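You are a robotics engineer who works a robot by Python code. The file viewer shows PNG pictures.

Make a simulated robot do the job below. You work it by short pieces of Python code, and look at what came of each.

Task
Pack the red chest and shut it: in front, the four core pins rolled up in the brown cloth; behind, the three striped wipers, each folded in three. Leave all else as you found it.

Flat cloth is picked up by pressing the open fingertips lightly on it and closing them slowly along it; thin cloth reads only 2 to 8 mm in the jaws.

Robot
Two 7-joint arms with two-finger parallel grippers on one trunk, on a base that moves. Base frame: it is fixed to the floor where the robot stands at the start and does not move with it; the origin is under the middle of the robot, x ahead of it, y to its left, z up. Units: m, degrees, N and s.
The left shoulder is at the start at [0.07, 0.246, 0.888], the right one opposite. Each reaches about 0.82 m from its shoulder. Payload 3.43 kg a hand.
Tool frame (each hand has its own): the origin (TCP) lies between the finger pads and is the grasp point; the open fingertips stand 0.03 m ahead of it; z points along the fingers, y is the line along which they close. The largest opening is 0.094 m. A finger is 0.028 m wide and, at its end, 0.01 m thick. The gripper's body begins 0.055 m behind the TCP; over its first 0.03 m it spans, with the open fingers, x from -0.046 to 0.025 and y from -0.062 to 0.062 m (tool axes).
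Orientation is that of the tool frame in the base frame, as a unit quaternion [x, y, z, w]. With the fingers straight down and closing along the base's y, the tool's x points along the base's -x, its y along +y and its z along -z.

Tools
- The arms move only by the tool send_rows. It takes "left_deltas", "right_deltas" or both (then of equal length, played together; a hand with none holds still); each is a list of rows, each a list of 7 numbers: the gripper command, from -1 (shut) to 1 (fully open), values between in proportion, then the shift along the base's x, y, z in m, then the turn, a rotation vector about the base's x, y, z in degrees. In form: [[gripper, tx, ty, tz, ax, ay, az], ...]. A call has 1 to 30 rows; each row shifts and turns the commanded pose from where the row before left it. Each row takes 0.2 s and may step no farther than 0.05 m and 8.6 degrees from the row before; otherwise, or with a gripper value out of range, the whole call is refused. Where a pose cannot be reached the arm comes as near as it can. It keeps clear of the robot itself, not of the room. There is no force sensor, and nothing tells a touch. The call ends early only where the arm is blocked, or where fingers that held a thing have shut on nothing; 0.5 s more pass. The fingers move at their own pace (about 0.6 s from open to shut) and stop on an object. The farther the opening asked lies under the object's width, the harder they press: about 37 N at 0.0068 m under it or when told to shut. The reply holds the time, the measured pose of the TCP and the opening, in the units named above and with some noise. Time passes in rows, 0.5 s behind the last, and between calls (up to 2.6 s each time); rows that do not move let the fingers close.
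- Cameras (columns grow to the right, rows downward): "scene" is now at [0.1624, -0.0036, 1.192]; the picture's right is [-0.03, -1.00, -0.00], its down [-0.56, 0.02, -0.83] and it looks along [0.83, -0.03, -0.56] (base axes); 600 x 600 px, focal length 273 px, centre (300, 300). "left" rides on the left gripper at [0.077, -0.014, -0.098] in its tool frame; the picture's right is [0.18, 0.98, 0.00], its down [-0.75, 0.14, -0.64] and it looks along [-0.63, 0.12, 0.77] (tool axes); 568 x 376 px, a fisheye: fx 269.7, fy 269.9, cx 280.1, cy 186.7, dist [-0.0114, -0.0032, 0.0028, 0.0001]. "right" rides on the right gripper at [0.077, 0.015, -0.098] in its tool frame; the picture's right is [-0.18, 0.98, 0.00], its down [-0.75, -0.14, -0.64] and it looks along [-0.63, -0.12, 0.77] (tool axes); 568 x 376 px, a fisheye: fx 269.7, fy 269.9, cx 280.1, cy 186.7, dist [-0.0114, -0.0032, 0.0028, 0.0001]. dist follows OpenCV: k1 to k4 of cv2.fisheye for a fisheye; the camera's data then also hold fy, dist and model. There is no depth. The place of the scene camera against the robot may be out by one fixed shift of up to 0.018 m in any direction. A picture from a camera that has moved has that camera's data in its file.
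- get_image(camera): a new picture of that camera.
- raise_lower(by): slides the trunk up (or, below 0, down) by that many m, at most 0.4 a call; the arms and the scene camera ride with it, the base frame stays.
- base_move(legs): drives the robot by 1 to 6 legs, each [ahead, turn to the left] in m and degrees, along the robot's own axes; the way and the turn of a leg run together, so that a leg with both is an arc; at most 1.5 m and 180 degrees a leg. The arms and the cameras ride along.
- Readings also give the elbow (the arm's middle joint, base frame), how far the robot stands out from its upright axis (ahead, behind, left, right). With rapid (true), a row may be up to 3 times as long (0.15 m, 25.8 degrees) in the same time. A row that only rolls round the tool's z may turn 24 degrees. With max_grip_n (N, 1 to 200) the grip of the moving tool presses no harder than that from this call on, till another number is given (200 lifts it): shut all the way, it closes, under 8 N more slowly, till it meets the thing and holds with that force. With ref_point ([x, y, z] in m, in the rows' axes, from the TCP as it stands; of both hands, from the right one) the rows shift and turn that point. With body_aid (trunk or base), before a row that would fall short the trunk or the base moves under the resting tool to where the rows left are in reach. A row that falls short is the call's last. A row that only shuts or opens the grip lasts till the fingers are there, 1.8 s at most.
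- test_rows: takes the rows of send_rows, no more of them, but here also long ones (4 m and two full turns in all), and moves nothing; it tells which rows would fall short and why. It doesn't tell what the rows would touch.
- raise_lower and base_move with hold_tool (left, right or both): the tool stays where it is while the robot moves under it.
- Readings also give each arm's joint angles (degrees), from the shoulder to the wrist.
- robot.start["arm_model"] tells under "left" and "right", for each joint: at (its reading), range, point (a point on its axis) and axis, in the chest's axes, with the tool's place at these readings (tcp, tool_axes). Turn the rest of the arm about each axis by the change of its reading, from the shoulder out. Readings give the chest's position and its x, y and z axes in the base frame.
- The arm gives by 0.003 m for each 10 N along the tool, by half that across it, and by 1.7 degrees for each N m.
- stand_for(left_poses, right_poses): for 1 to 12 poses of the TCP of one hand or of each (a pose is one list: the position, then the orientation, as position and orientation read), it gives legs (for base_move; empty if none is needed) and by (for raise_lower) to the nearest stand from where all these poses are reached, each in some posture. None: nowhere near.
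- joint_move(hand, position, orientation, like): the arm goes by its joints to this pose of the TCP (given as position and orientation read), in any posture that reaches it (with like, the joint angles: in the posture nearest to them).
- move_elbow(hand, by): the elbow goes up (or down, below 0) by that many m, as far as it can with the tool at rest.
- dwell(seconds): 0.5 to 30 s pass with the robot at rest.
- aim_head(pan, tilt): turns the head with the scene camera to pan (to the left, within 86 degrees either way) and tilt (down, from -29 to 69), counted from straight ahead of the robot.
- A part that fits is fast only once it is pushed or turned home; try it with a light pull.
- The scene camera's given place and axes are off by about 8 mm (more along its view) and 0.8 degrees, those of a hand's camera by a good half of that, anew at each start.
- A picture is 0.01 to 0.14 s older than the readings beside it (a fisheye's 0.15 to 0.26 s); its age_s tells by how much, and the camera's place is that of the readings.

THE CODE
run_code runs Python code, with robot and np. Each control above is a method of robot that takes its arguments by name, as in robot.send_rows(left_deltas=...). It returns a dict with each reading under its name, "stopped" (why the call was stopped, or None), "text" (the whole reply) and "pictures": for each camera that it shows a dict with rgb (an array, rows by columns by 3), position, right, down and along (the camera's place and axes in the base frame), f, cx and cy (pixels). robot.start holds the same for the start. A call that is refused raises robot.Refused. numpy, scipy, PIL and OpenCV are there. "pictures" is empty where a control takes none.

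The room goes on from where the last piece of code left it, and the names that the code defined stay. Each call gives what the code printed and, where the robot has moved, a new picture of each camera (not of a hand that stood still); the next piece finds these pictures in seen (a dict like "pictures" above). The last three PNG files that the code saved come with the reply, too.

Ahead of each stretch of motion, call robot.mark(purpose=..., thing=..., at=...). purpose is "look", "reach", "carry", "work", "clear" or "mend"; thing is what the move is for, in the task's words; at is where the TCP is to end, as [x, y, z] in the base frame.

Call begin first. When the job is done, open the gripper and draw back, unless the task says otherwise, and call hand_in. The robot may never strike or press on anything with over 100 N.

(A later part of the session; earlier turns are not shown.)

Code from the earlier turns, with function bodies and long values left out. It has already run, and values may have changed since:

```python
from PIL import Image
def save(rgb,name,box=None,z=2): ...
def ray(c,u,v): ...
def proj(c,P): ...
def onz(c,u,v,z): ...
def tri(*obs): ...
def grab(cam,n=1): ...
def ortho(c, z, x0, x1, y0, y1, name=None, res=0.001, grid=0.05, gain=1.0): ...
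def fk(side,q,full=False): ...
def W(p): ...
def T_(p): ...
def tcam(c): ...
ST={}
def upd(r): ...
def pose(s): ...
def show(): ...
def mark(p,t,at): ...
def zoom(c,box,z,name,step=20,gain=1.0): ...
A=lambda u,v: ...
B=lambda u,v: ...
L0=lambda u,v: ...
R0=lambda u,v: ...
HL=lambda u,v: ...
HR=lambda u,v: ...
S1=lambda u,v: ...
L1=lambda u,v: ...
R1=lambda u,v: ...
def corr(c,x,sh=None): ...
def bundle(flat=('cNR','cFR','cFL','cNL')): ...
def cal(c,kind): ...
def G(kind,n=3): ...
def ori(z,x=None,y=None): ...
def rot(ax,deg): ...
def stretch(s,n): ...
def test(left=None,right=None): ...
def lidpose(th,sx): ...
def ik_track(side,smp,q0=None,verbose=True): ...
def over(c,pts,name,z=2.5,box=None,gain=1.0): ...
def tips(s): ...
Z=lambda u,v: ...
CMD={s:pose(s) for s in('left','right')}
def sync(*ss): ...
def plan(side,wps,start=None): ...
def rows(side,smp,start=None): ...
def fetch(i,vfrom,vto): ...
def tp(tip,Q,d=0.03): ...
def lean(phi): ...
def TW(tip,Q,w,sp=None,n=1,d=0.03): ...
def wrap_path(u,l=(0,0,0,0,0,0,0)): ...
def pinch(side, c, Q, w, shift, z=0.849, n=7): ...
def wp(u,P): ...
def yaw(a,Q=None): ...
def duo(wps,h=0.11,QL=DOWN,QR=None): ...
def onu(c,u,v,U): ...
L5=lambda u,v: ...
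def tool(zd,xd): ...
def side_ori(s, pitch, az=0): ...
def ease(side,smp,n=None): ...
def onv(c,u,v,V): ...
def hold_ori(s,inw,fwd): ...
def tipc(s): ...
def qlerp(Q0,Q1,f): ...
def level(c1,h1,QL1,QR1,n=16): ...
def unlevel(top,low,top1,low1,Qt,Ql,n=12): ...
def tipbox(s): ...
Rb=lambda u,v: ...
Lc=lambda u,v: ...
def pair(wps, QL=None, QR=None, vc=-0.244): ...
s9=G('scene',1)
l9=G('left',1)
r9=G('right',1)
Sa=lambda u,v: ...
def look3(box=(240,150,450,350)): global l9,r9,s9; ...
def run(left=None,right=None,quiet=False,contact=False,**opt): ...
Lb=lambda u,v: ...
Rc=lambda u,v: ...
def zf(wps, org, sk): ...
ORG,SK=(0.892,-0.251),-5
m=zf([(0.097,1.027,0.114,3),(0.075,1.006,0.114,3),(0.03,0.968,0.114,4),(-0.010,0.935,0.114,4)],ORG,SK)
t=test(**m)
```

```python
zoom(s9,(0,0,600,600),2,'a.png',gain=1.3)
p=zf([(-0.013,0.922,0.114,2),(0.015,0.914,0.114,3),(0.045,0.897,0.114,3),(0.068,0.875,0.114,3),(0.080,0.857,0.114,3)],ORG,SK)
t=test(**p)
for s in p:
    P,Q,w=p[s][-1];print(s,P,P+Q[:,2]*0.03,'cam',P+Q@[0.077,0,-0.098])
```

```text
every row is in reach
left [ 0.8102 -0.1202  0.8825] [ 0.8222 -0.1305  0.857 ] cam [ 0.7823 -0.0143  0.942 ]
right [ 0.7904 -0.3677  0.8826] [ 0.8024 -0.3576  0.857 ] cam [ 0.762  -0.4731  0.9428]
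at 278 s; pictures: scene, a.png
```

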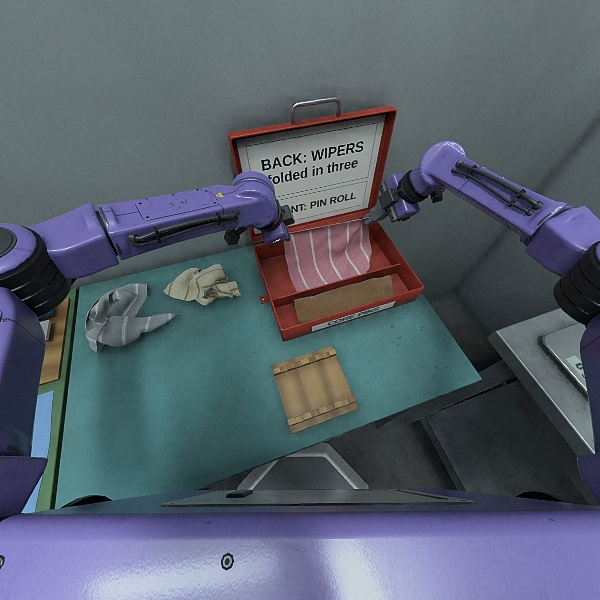

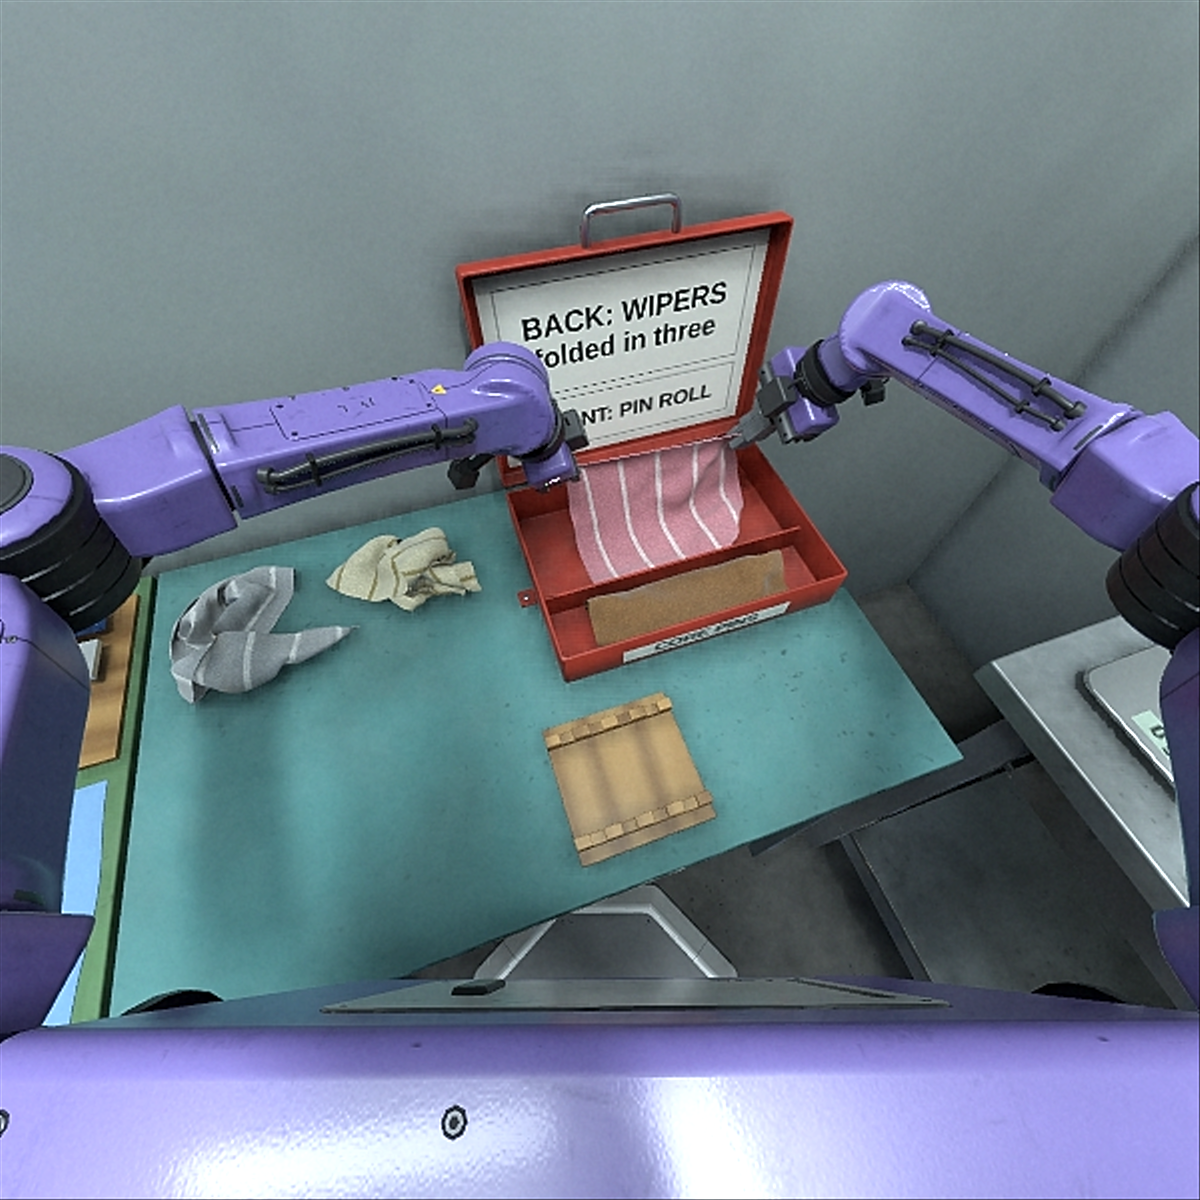

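```python
mark('work','pink striped wiper, folded in three',p['left'][-1][0])
r=run(**p)
look3((230,190,470,400))
```

```text
left at [ 0.8099 -0.1202  0.8828] err [-0.0003  0.      0.0003] ang 0.0 w 0.0017 q [  85.   28.   72.   98. -110.  -62.   26.]
right at [ 0.7898 -0.3679  0.8828] err [-0.0006 -0.0002  0.0002] ang 0.2 w 0.0019 q [ 81.  48.  79.  80. -61. -52. -75.]
at 282 s; pictures: scene, right, left, a.png, b.png, c.png
```

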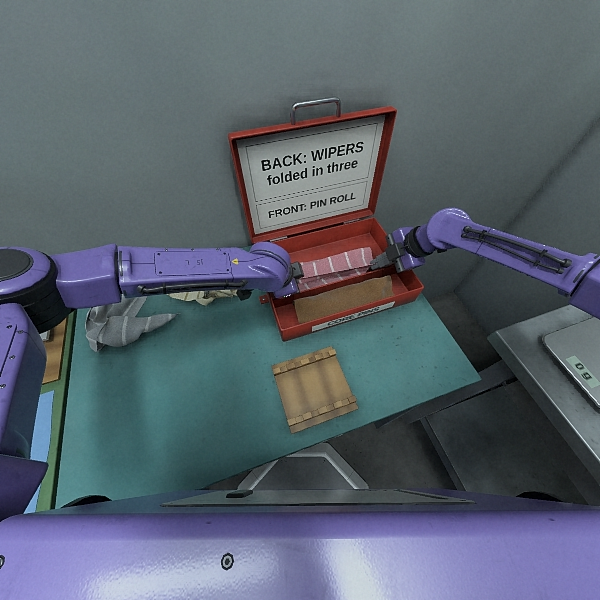

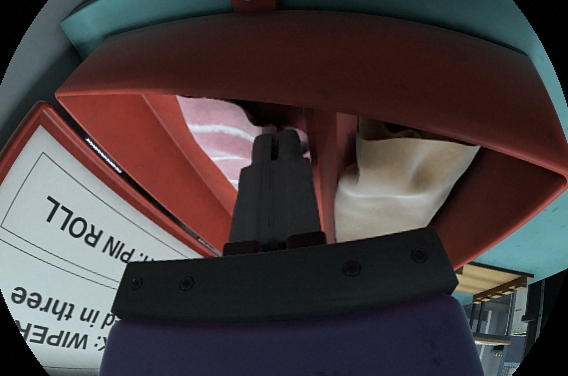

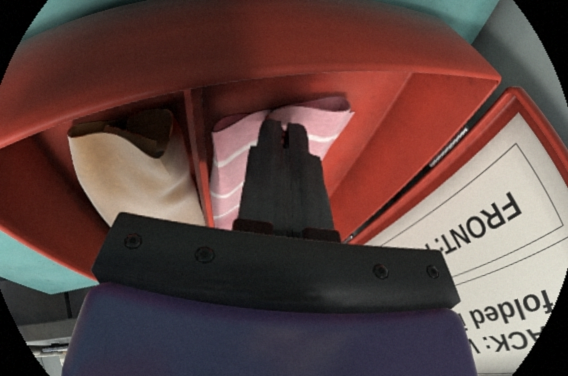

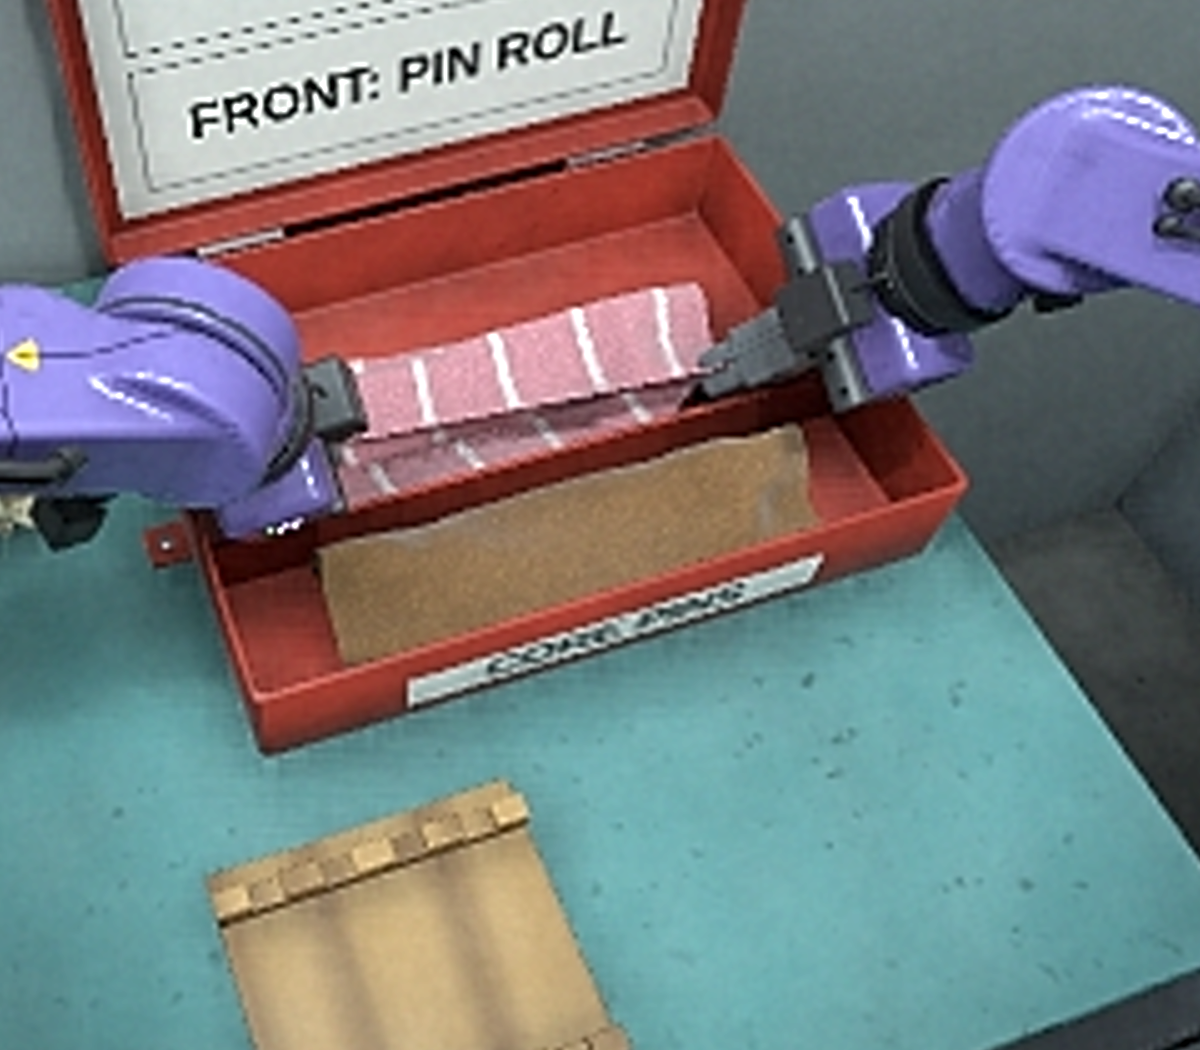

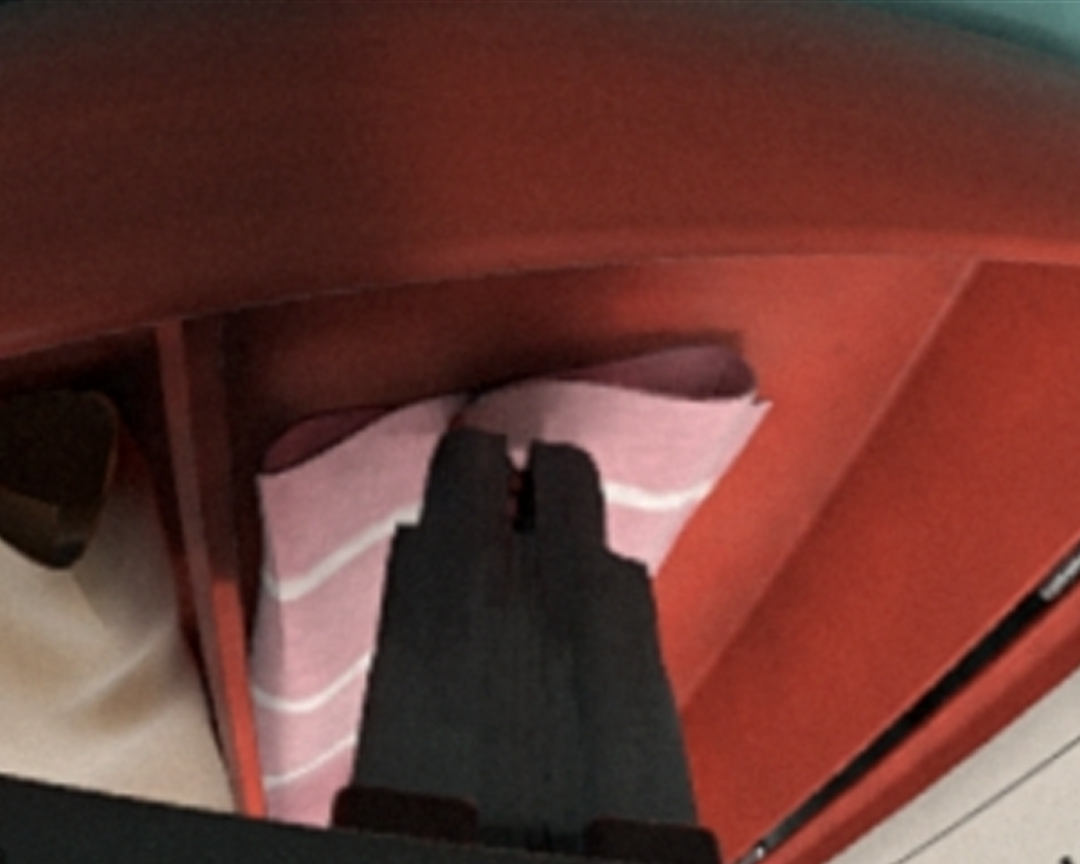

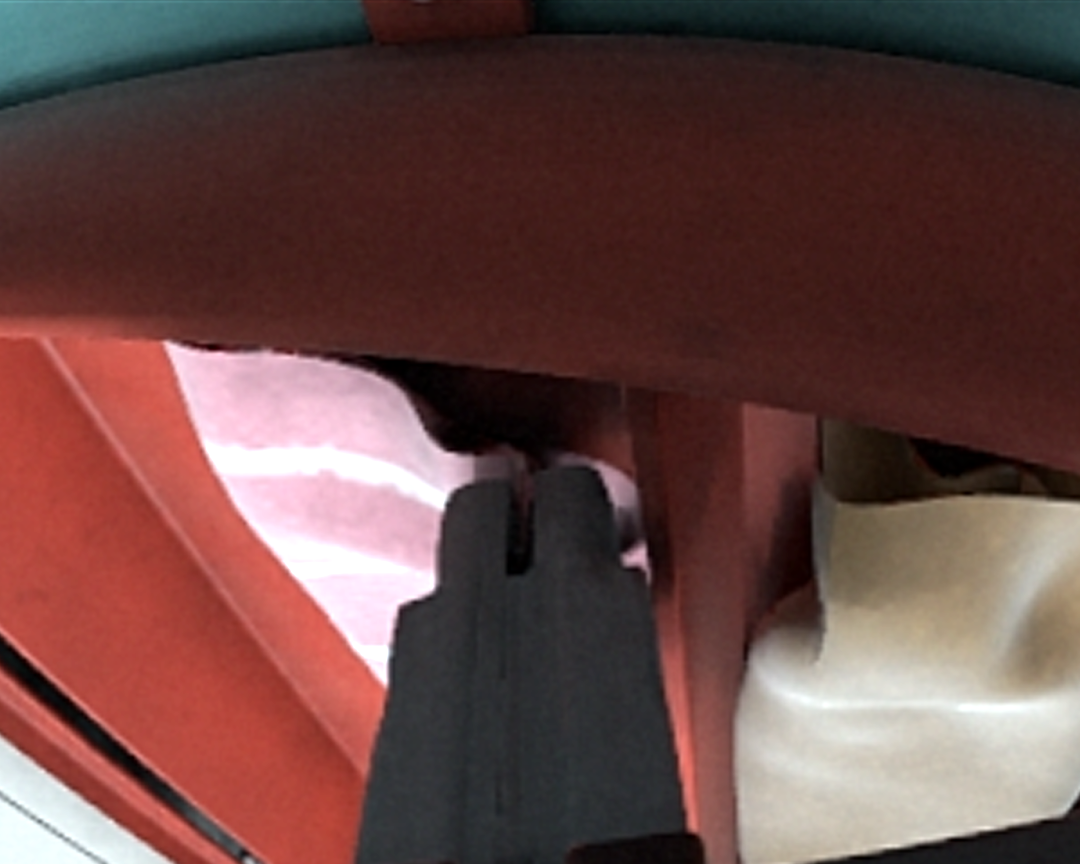

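```python
QL,QR=hold_ori('left',20,32),hold_ori('right',20,32)
tl=np.array([0.814,-0.130,0.849]);tr=np.array([0.803,-0.358,0.857])
def rel(s,t,Q,up):
    return plan(s,[TW(t,Q,None,0.03,2),TW(t,Q,0.015,None,2),TW(t-Q[:,2]*0.035,Q,0.018,0.02,3),TW(up,Q,0.02,0.04,4)])
L=rel('left',tl,QL,[0.76,-0.09,1.0]);Rr=rel('right',tr,QR,[0.75,-0.37,1.0])
t=test(left=L,right=Rr)
if 'every row' in t['text']:
    mark('clear','pink striped wiper',L[-1][0])
    r=run(left=L,right=Rr)
    look3((230,190,470,400))
```

```text
every row is in reach
left at [ 0.7452 -0.0791  1.0244] err [0.0001 0.0006 0.0005] ang 0.2 w 0.0211 q [ 100.   40.   78.  125. -100.  -83.   40.]
right at [ 0.7345 -0.3805  1.0245] err [-0.0006 -0.0002  0.0006] ang 0.3 w 0.0192 q [ 94.  67.  84. 103. -60. -60. -67.]
at 288 s; pictures: scene, right, left, a.png, b.png, c.png
```

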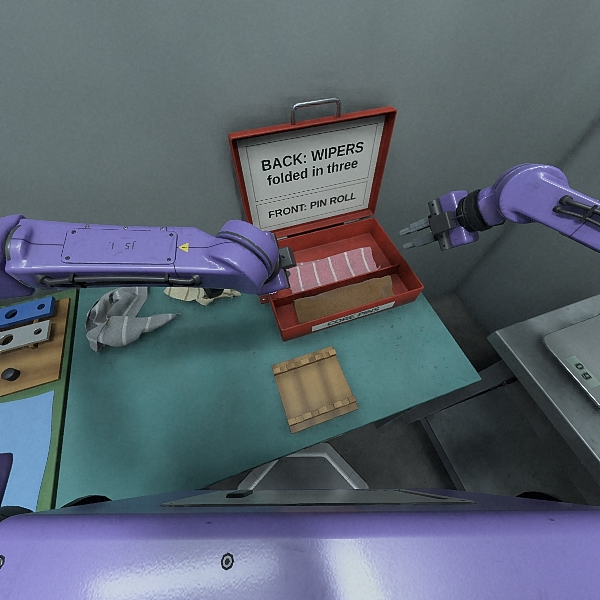

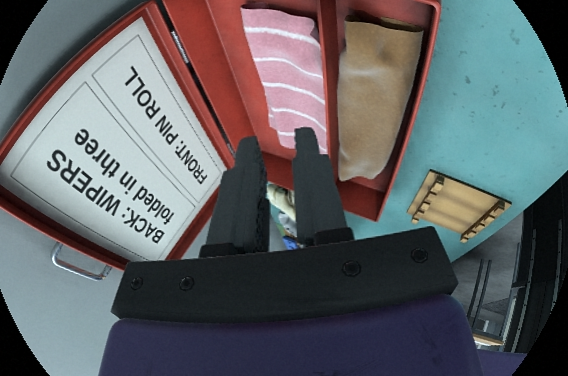

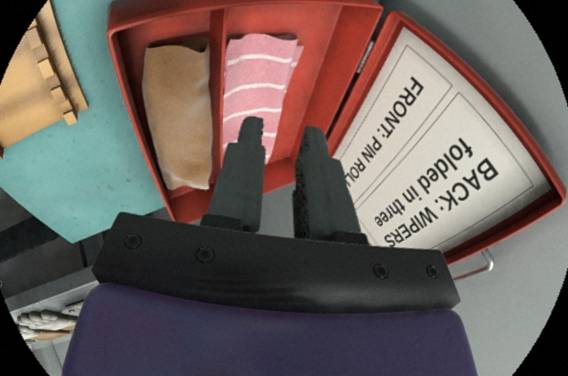

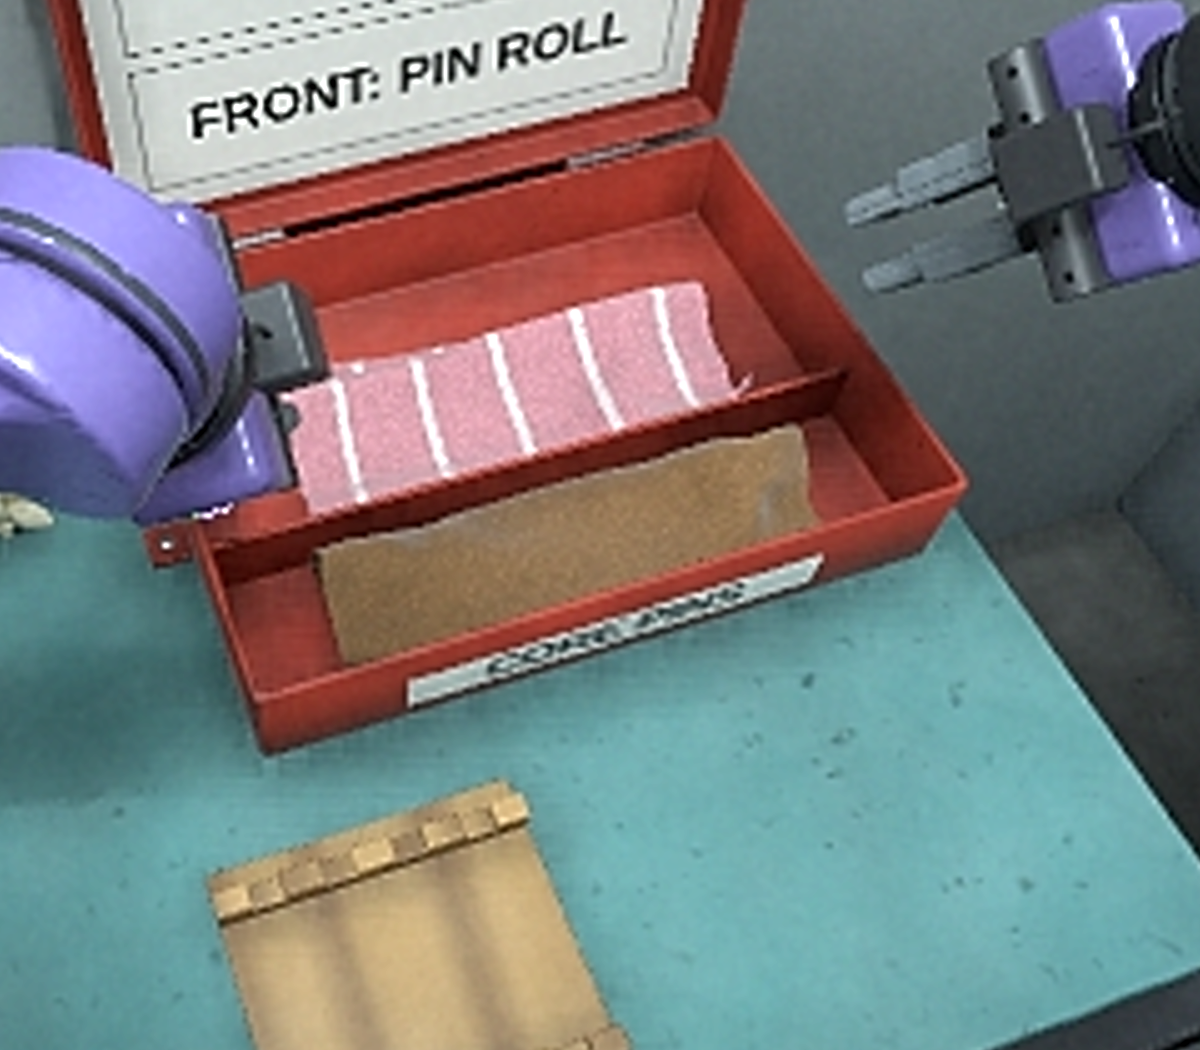

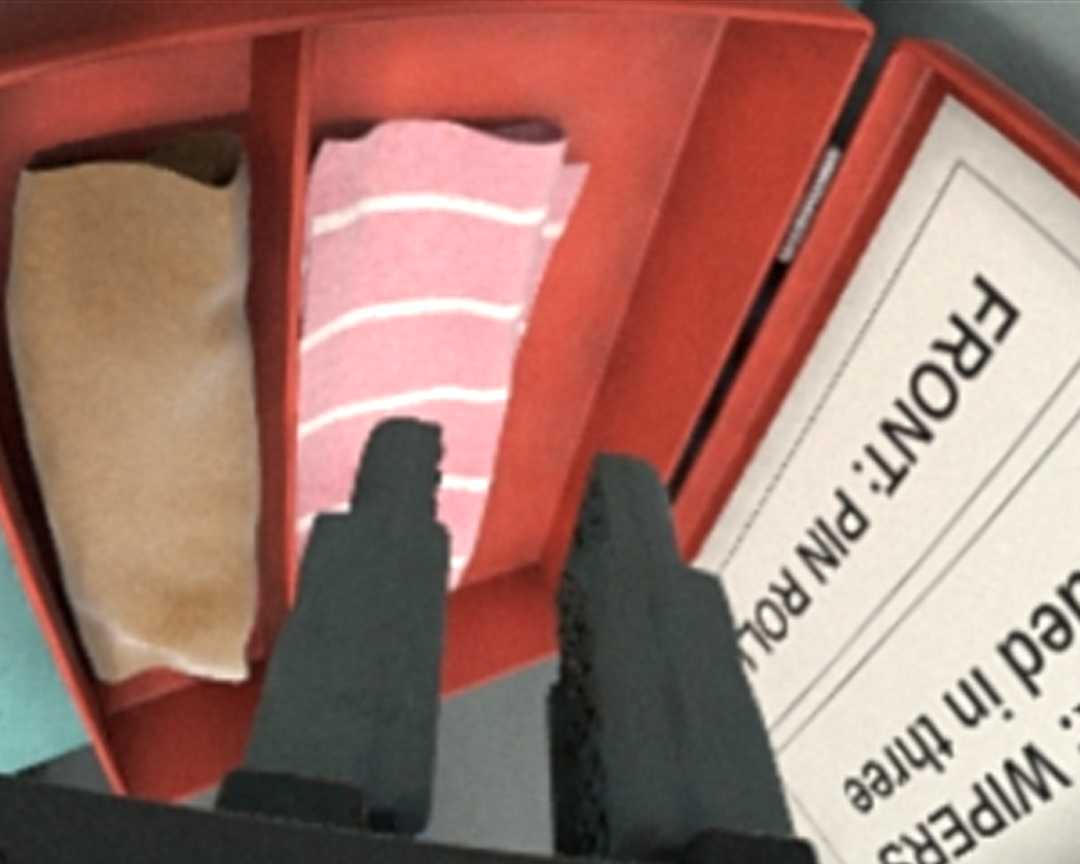

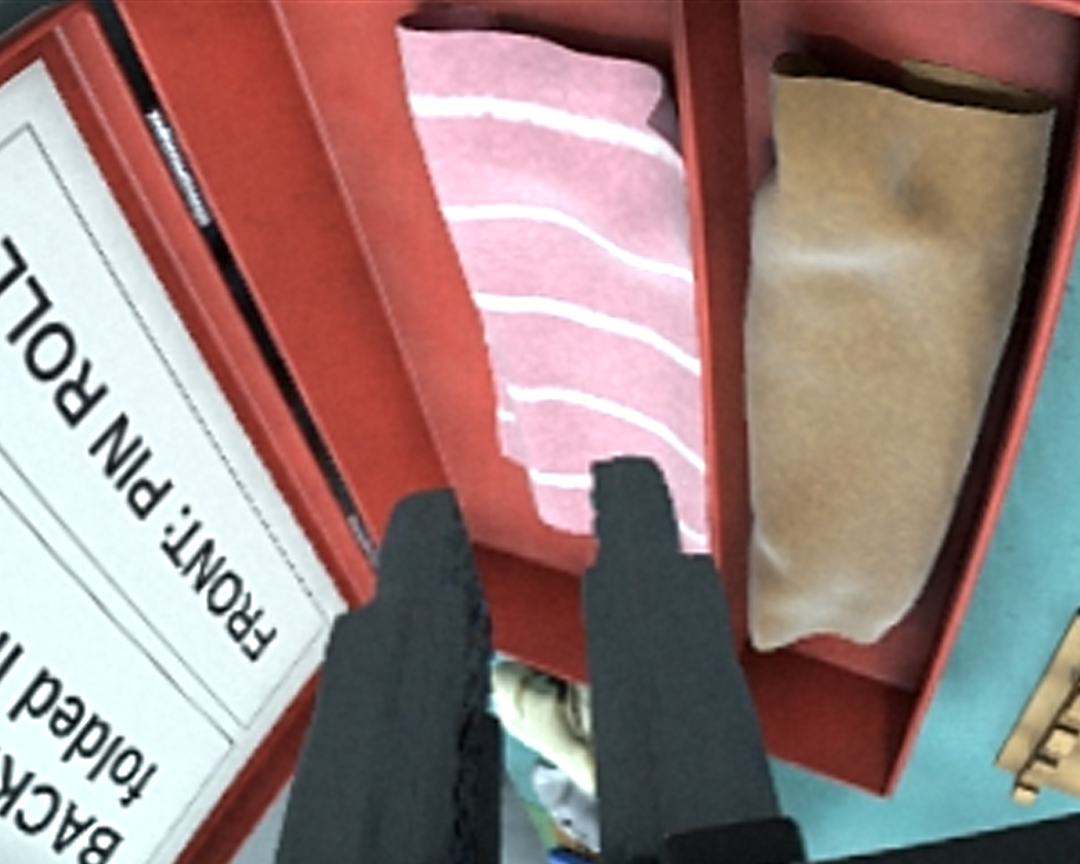

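```python
ims=[ortho(c,0.833,0.66,0.98,-0.45,-0.04,None,0.0006,0.05,g) for c,g in((s9,1.4),(l9,1.0),(r9,1.0))]
for im,n in zip(ims,'abc'): Image.fromarray(im).save(n+'.png')
Lp=lambda x,y:(l9,140+x/3.6,y/3.6);Rp=lambda x,y:(r9,130+x/3.6,y/3.6);Sp=lambda x,y:(s9,230+x/5,190+y/5)
print('back fold, stripe1',tri(Lp(545,213),Sp(338,381),Rp(528,478)))
print('back fold, stripe2',tri(Lp(519,312),Sp(417,360),Rp(510,392)))
print('back fold, stripe3',tri(Lp(505,395),Sp(493,335),Rp(476,300)))
print('back fold, stripe4',tri(Lp(488,485),Sp(576,310),Rp(443,213)))
print('back fold, stripe5',tri(Sp(657,289),Rp(412,105)))
print('right back corner',tri(Sp(700,285),Rp(398,27)))
print('ear',tri(Sp(750,375),Rp(658,68)))
```

```text
back fold, stripe1 (array([ 0.8777, -0.1623,  0.8411]), [0.0029, 0.0019, 0.0036])
back fold, stripe2 (array([ 0.8799, -0.2117,  0.8367]), [0.002, 0.0005, 0.002])
back fold, stripe3 (array([ 0.8845, -0.2604,  0.8354]), [0.0022, 0.0003, 0.0024])
back fold, stripe4 (array([ 0.8804, -0.3091,  0.8441]), [0.002, 0.0007, 0.0024])
back fold, stripe5 (array([ 0.8758, -0.3572,  0.8507]), [0.0012, 0.0012])
right back corner (array([ 0.8742, -0.3846,  0.8472]), [0.0019, 0.0019])
ear (array([ 0.7946, -0.3755,  0.8531]), [0.0032, 0.0032])
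at 288 s; pictures: a.png, b.png, c.png
```

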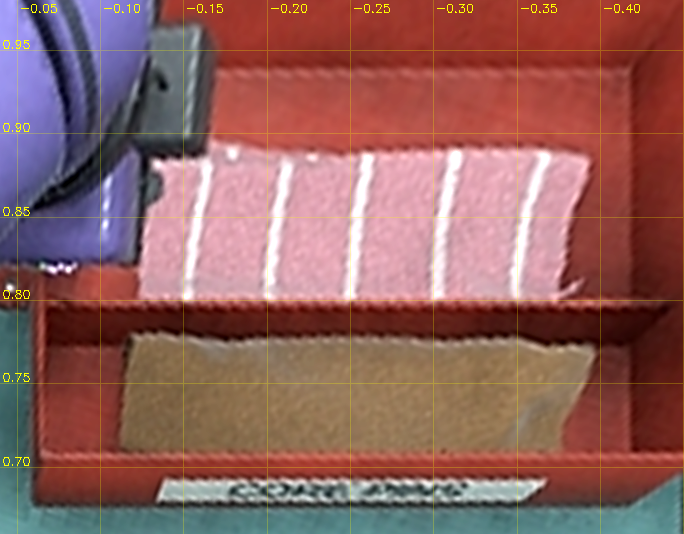

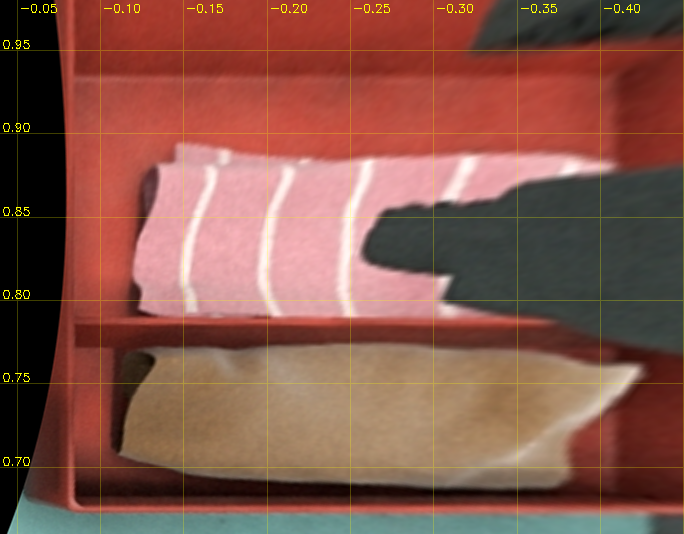

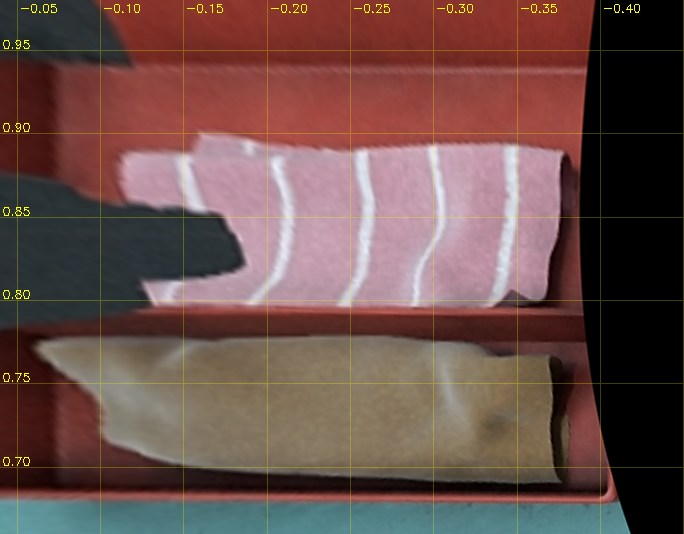

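```python
s10=G('scene',6)
zoom(s10,(70,265,200,365),9,'a.png',gain=1.5)
ortho(s10,0.822,0.74,1.03,-0.02,0.44,'b.png',0.0004,0.05,1.5)
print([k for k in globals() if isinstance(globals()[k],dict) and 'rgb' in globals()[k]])
```

```text
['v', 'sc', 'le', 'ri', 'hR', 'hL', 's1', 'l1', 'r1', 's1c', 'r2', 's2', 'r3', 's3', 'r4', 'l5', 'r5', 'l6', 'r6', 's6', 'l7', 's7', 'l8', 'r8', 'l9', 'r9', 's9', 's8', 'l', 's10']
at 288 s; pictures: a.png, b.png
```

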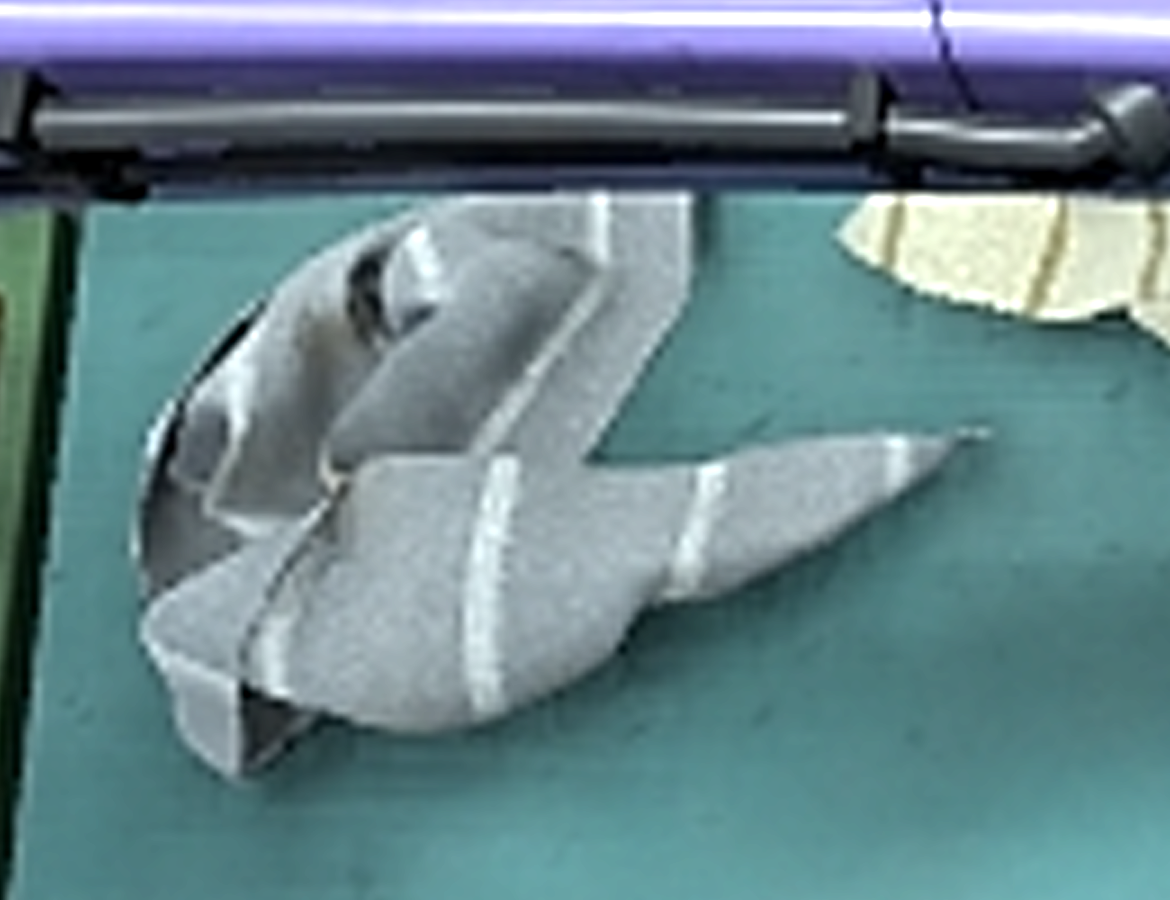

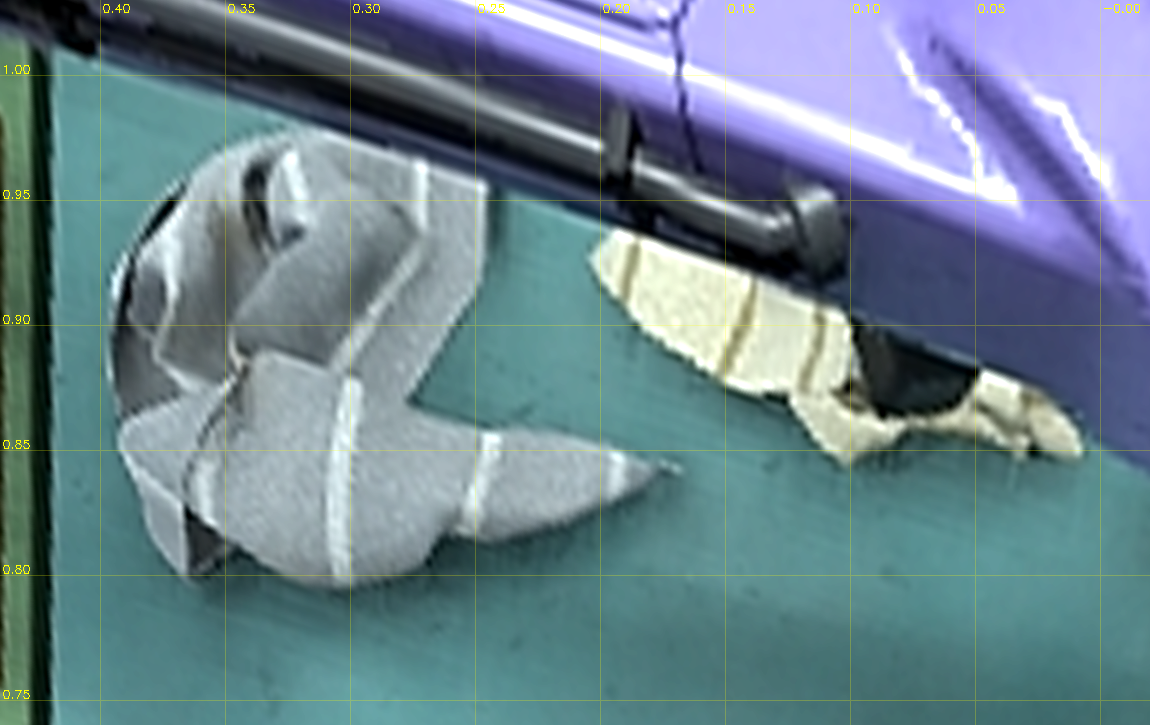

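```python
Q=hold_ori('left',0,10)
L=ease('left',plan('left',[TW([0.80,0.05,0.985],qlerp(CMD['left'][1],Q,0.5),0.035,0.04,3),TW([0.828,0.198,0.925],Q,0.05,0.04,3)]))
t=test(left=L)
if 'every row' in t['text']:
    mark('reach','grey striped wiper',L[-1][0])
    r=run(left=L)
    s11=G('scene',4);l11=G('left',3)
    zoom(l11,(100,0,480,260),3.1,'a.png',gain=1.0)
    zoom(s11,(70,245,260,365),6.3,'b.png',gain=1.4)
    ortho(l11,0.824,0.72,1.03,-0.02,0.32,'c.png',0.00035,0.05,1.0)
```

```text
every row is in reach
left at [0.8232 0.1984 0.9546] err [0.0004 0.0004 0.0001] ang 0.1 w 0.0508 q [101.  76.  71. 117. -74. -90.  -3.]
at 291 s; pictures: scene, left, a.png, b.png, c.png
```

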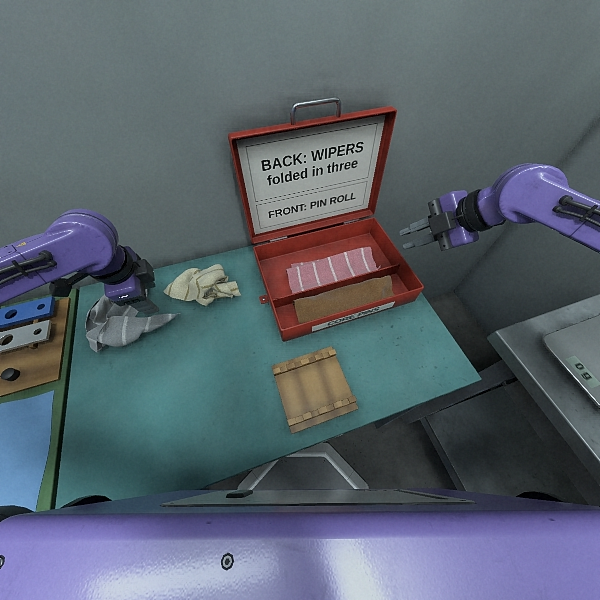

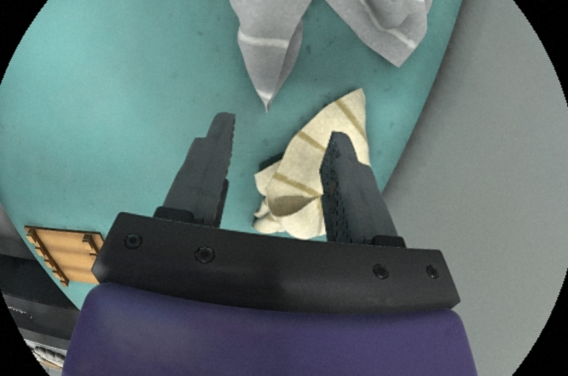

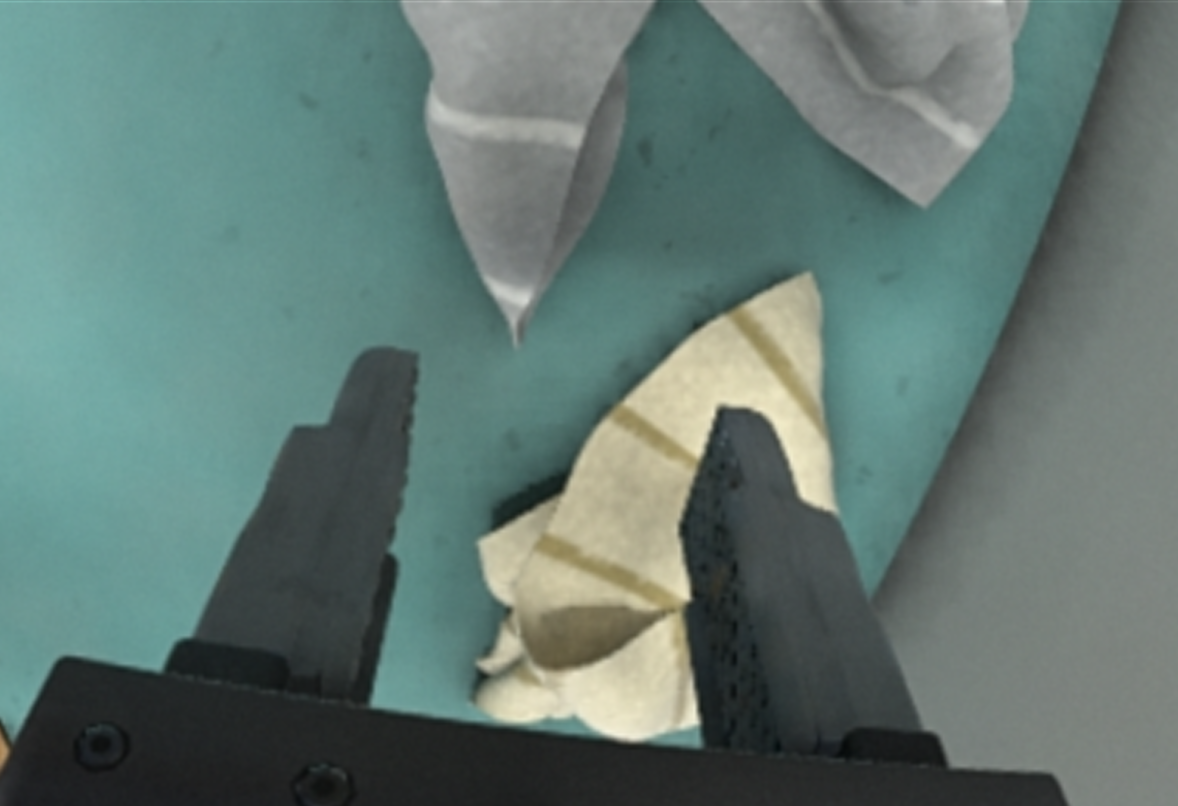

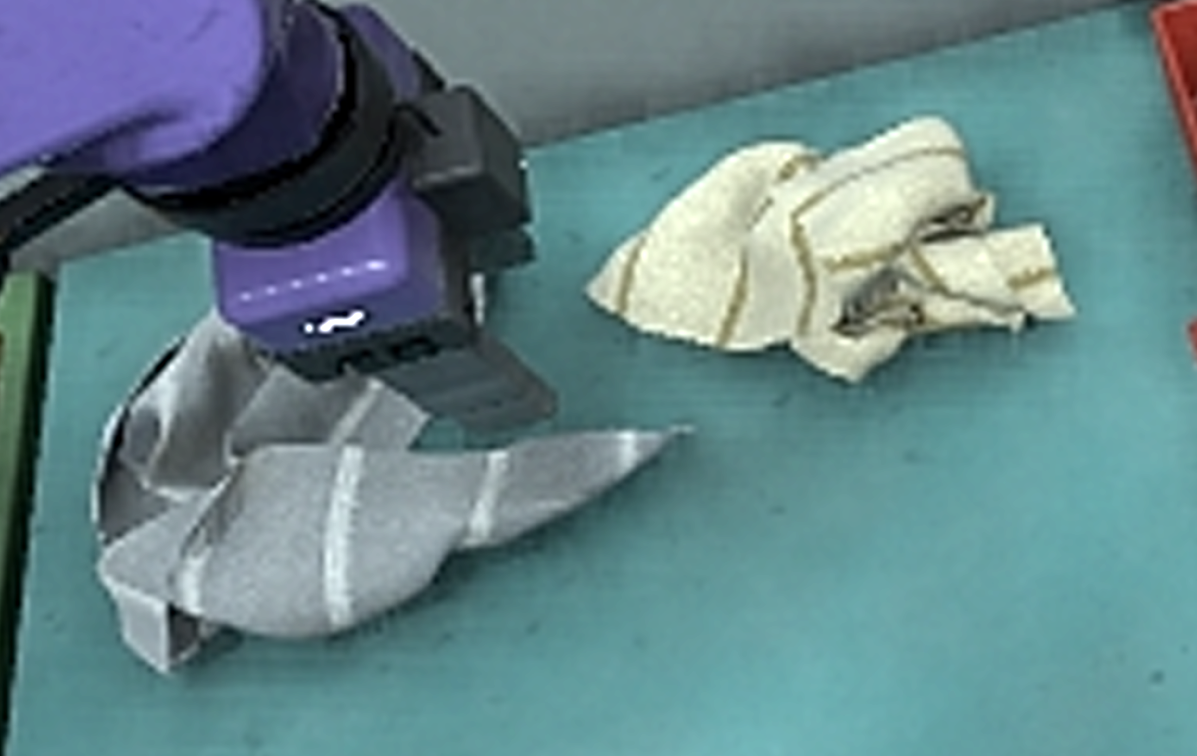

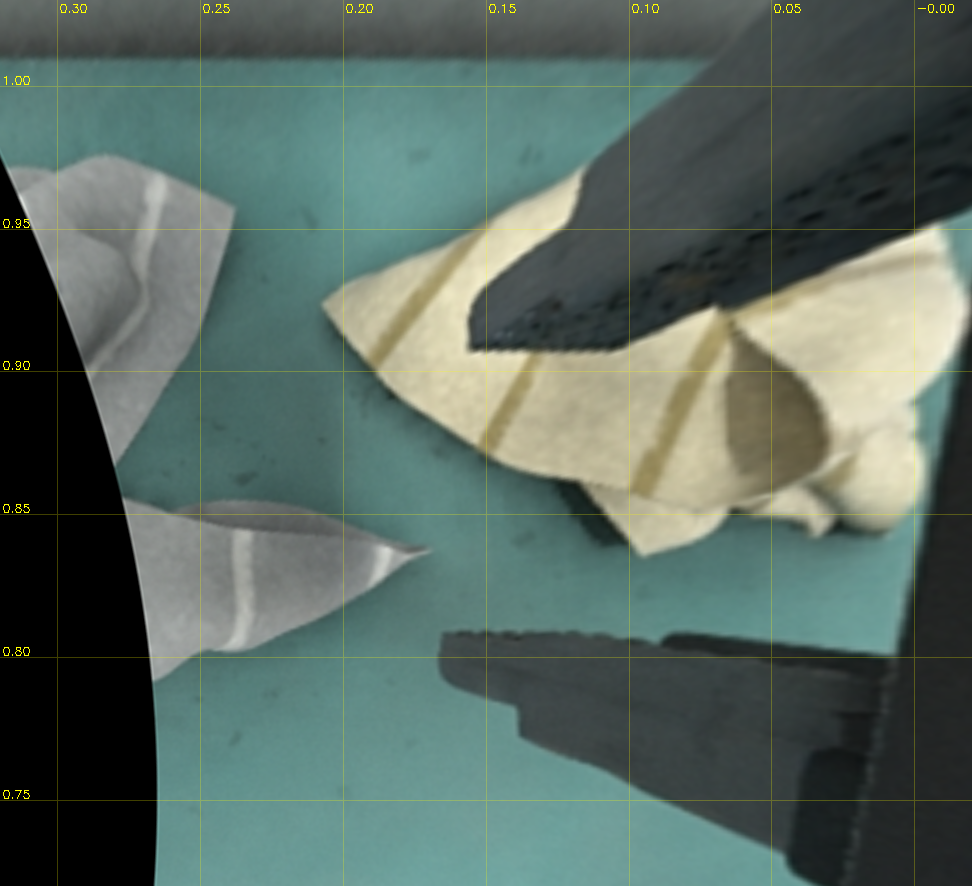

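```python
Lp=lambda x,y:(l11,100+x/3.1,y/3.1);Sp=lambda x,y:(s11,70+x/6.3,245+y/6.3)
print('tip',tri(Lp(517,347),Sp(693,430)))
print('stripe1 edge end',tri(Lp(530,293),Sp(630,433)))
print('stripe1 fold end',tri(Lp(495,298),Sp(625,458)))
print('stripe2 edge end',tri(Lp(582,135),Sp(497,452)))
print('stripe2 fold end',tri(Lp(428,112),Sp(478,545)))
print('grey far corner',tri(Lp(925,207),(s11,147.2,284)))
print('yellow corner',tri(Lp(810,272),Sp(586,290)))
print('yellow stripe1',tri(Lp(733,313),Sp(622,315)))
print('yellow stripe2',tri(Lp(617,408),Sp(722,348)))
print('yellow near corner',tri(Lp(478,542),Sp(855,381)))
zoom(l11,(220,20,330,130),9,'a.png',gain=1.2)
```

```text
tip (array([0.8394, 0.1677, 0.8224]), [0.0015, 0.0015])
stripe1 edge end (array([0.8386, 0.1891, 0.8324]), [0.002, 0.002])
stripe1 fold end (array([0.8267, 0.1896, 0.8367]), [0.0, 0.0])
stripe2 edge end (array([0.8422, 0.2371, 0.8392]), [0.0018, 0.0018])
stripe2 fold end (array([0.801 , 0.2413, 0.8456]), [0.0012, 0.0012])
grey far corner (array([0.953 , 0.239 , 0.8327]), [0.0017, 0.0017])
yellow corner (array([0.9284, 0.2053, 0.8185]), [0.001, 0.001])
yellow stripe1 (array([0.903 , 0.1891, 0.8263]), [0.0016, 0.0016])
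yellow stripe2 (array([0.8739, 0.1512, 0.8252]), [0.0013, 0.0013])
yellow near corner (array([0.8354, 0.0998, 0.8314]), [0.0013, 0.0013])
at 291 s; pictures: a.png
```

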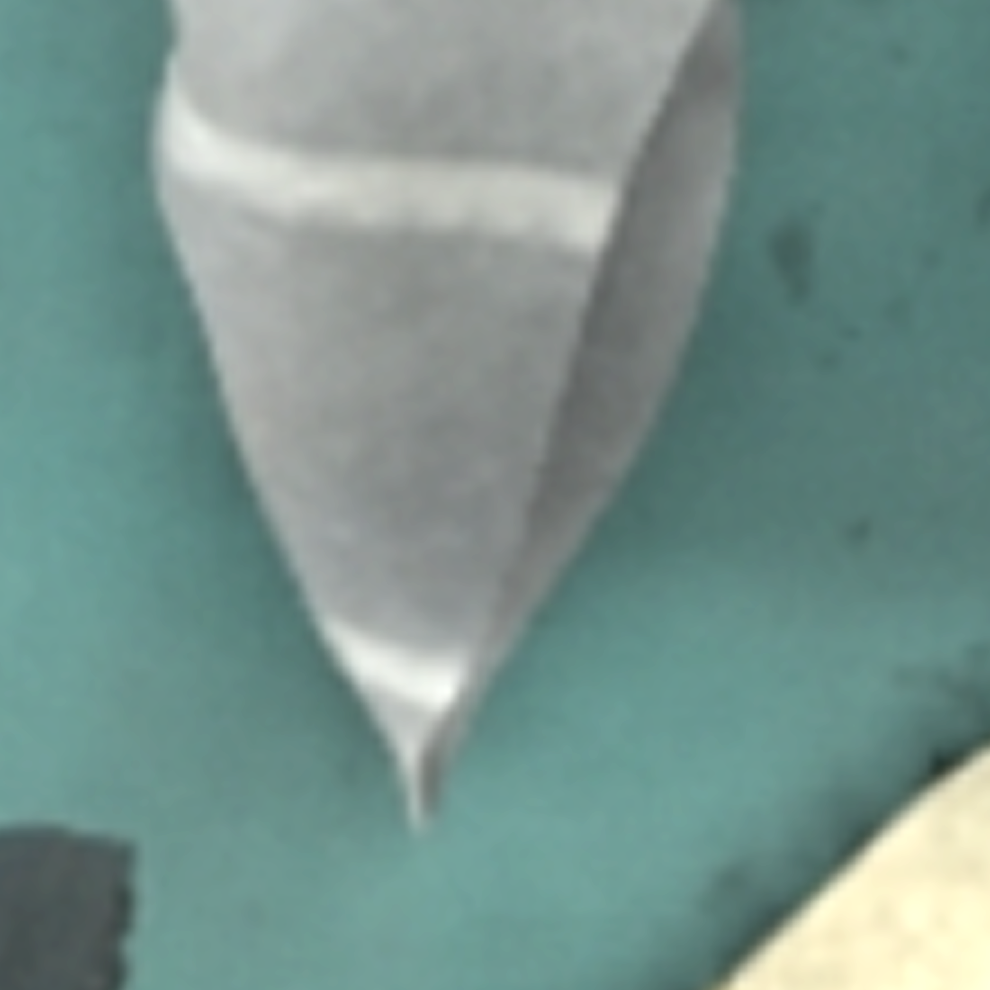

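```python
print([ (j['range']) for j in robot.start['arm_model']['left']['joints']] if 'joints' in robot.start['arm_model']['left'] else robot.start['arm_model']['left'].keys())
Qp=hold_ori('left',0,6)
Lg=plan('left',[TW([0.834,0.186,0.845],Qp,0.044,0.03,3),TW([0.834,0.186,0.8225],Qp,0.04,0.012,2),TW([0.836,0.186,0.8205],Qp,0.012,None,4),(None,None,0,None,2),(None,None,0,None,1)])
t=test(left=Lg)
for Qh in [hold_ori('left',30,40),hold_ori('left',45,45),side_ori('left',20,40),side_ori('left',10,30)]:
    Lu=plan('left',[TW([0.83,0.23,0.95],hold_ori('left',5,25),None,0.04,3),TW([0.80,0.22,1.15],qlerp(hold_ori('left',5,25),Qh,0.6),None,0.04,3),TW([0.70,0.06,1.28],Qh,None,0.04,3)],start=Lg[-1])
    print(np.round(Qh[:,2],2),np.round(Qh[:,1],2),np.round(Qh[:,0],2));t=test(left=Lg[3:4]+Lu)
```

```text
dict_keys(['at', 'range', 'point', 'axis', 'slides', 'tcp', 'tool_axes'])
every row is in reach
[ 0.56 -0.5  -0.66] [0.77 0.   0.64] [ 0.32  0.87 -0.38]
every row is in reach
[ 0.5  -0.71 -0.5 ] [0.71 0.   0.71] [ 0.5   0.71 -0.5 ]
every row is in reach
[ 0.6  -0.72 -0.34] [ 0.77  0.64 -0.  ] [-0.22  0.26 -0.94]
left hand would fall short: row 15, 16, 17 (row 15: joint 4 at its end (1 is at the shoulder); short by 0.013 m and 2.0 degrees; the last pose is in reach with the trunk moved by -0.05 m; with body_aid the robot looks for a place from which the rows are in reach)
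[ 0.49 -0.85 -0.17] [0.87 0.5  0.  ] [-0.09  0.15 -0.98]
left hand would fall short: row 16, 17 (row 16: joint 4 at its end (1 is at the shoulder); short by 0.034 m and 5.0 degrees; the last pose is in reach with the trunk moved by -0.05 m; with body_aid the robot looks for a place from which the rows are in reach)
at 291 s; pictures: scene
```

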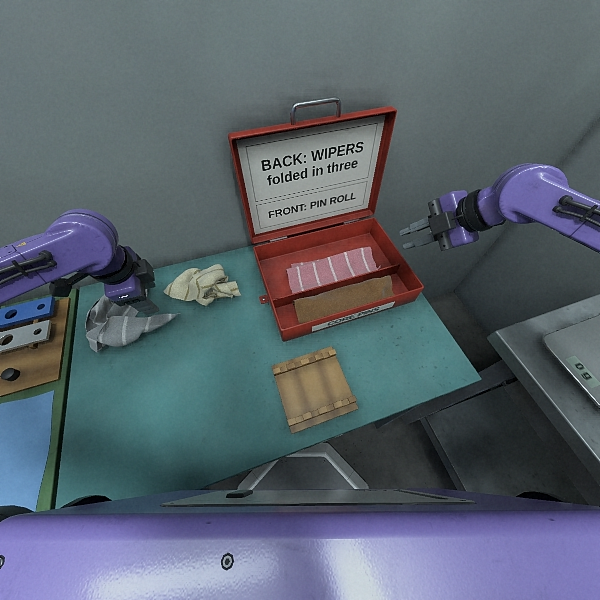

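```python
mark('reach','grey striped wiper',Lg[-1][0])
r=run(left=Lg)
w=ST['left']['opening'] if 'left' in ST and isinstance(ST['left'],dict) else None
print(w, [k for k in r if 'open' in k])
l12=G('left',1);zoom(l12,(140,0,440,240),3.6,'a.png',gain=1.1)
```

```text
left at [0.8333 0.1864 0.8514] err [0.0005 0.0004 0.0011] ang 0.2 w 0.0019 q [ 89.  66.  68. 105. -81. -76.  -8.]
None []
at 295 s; pictures: scene, left, a.png
```

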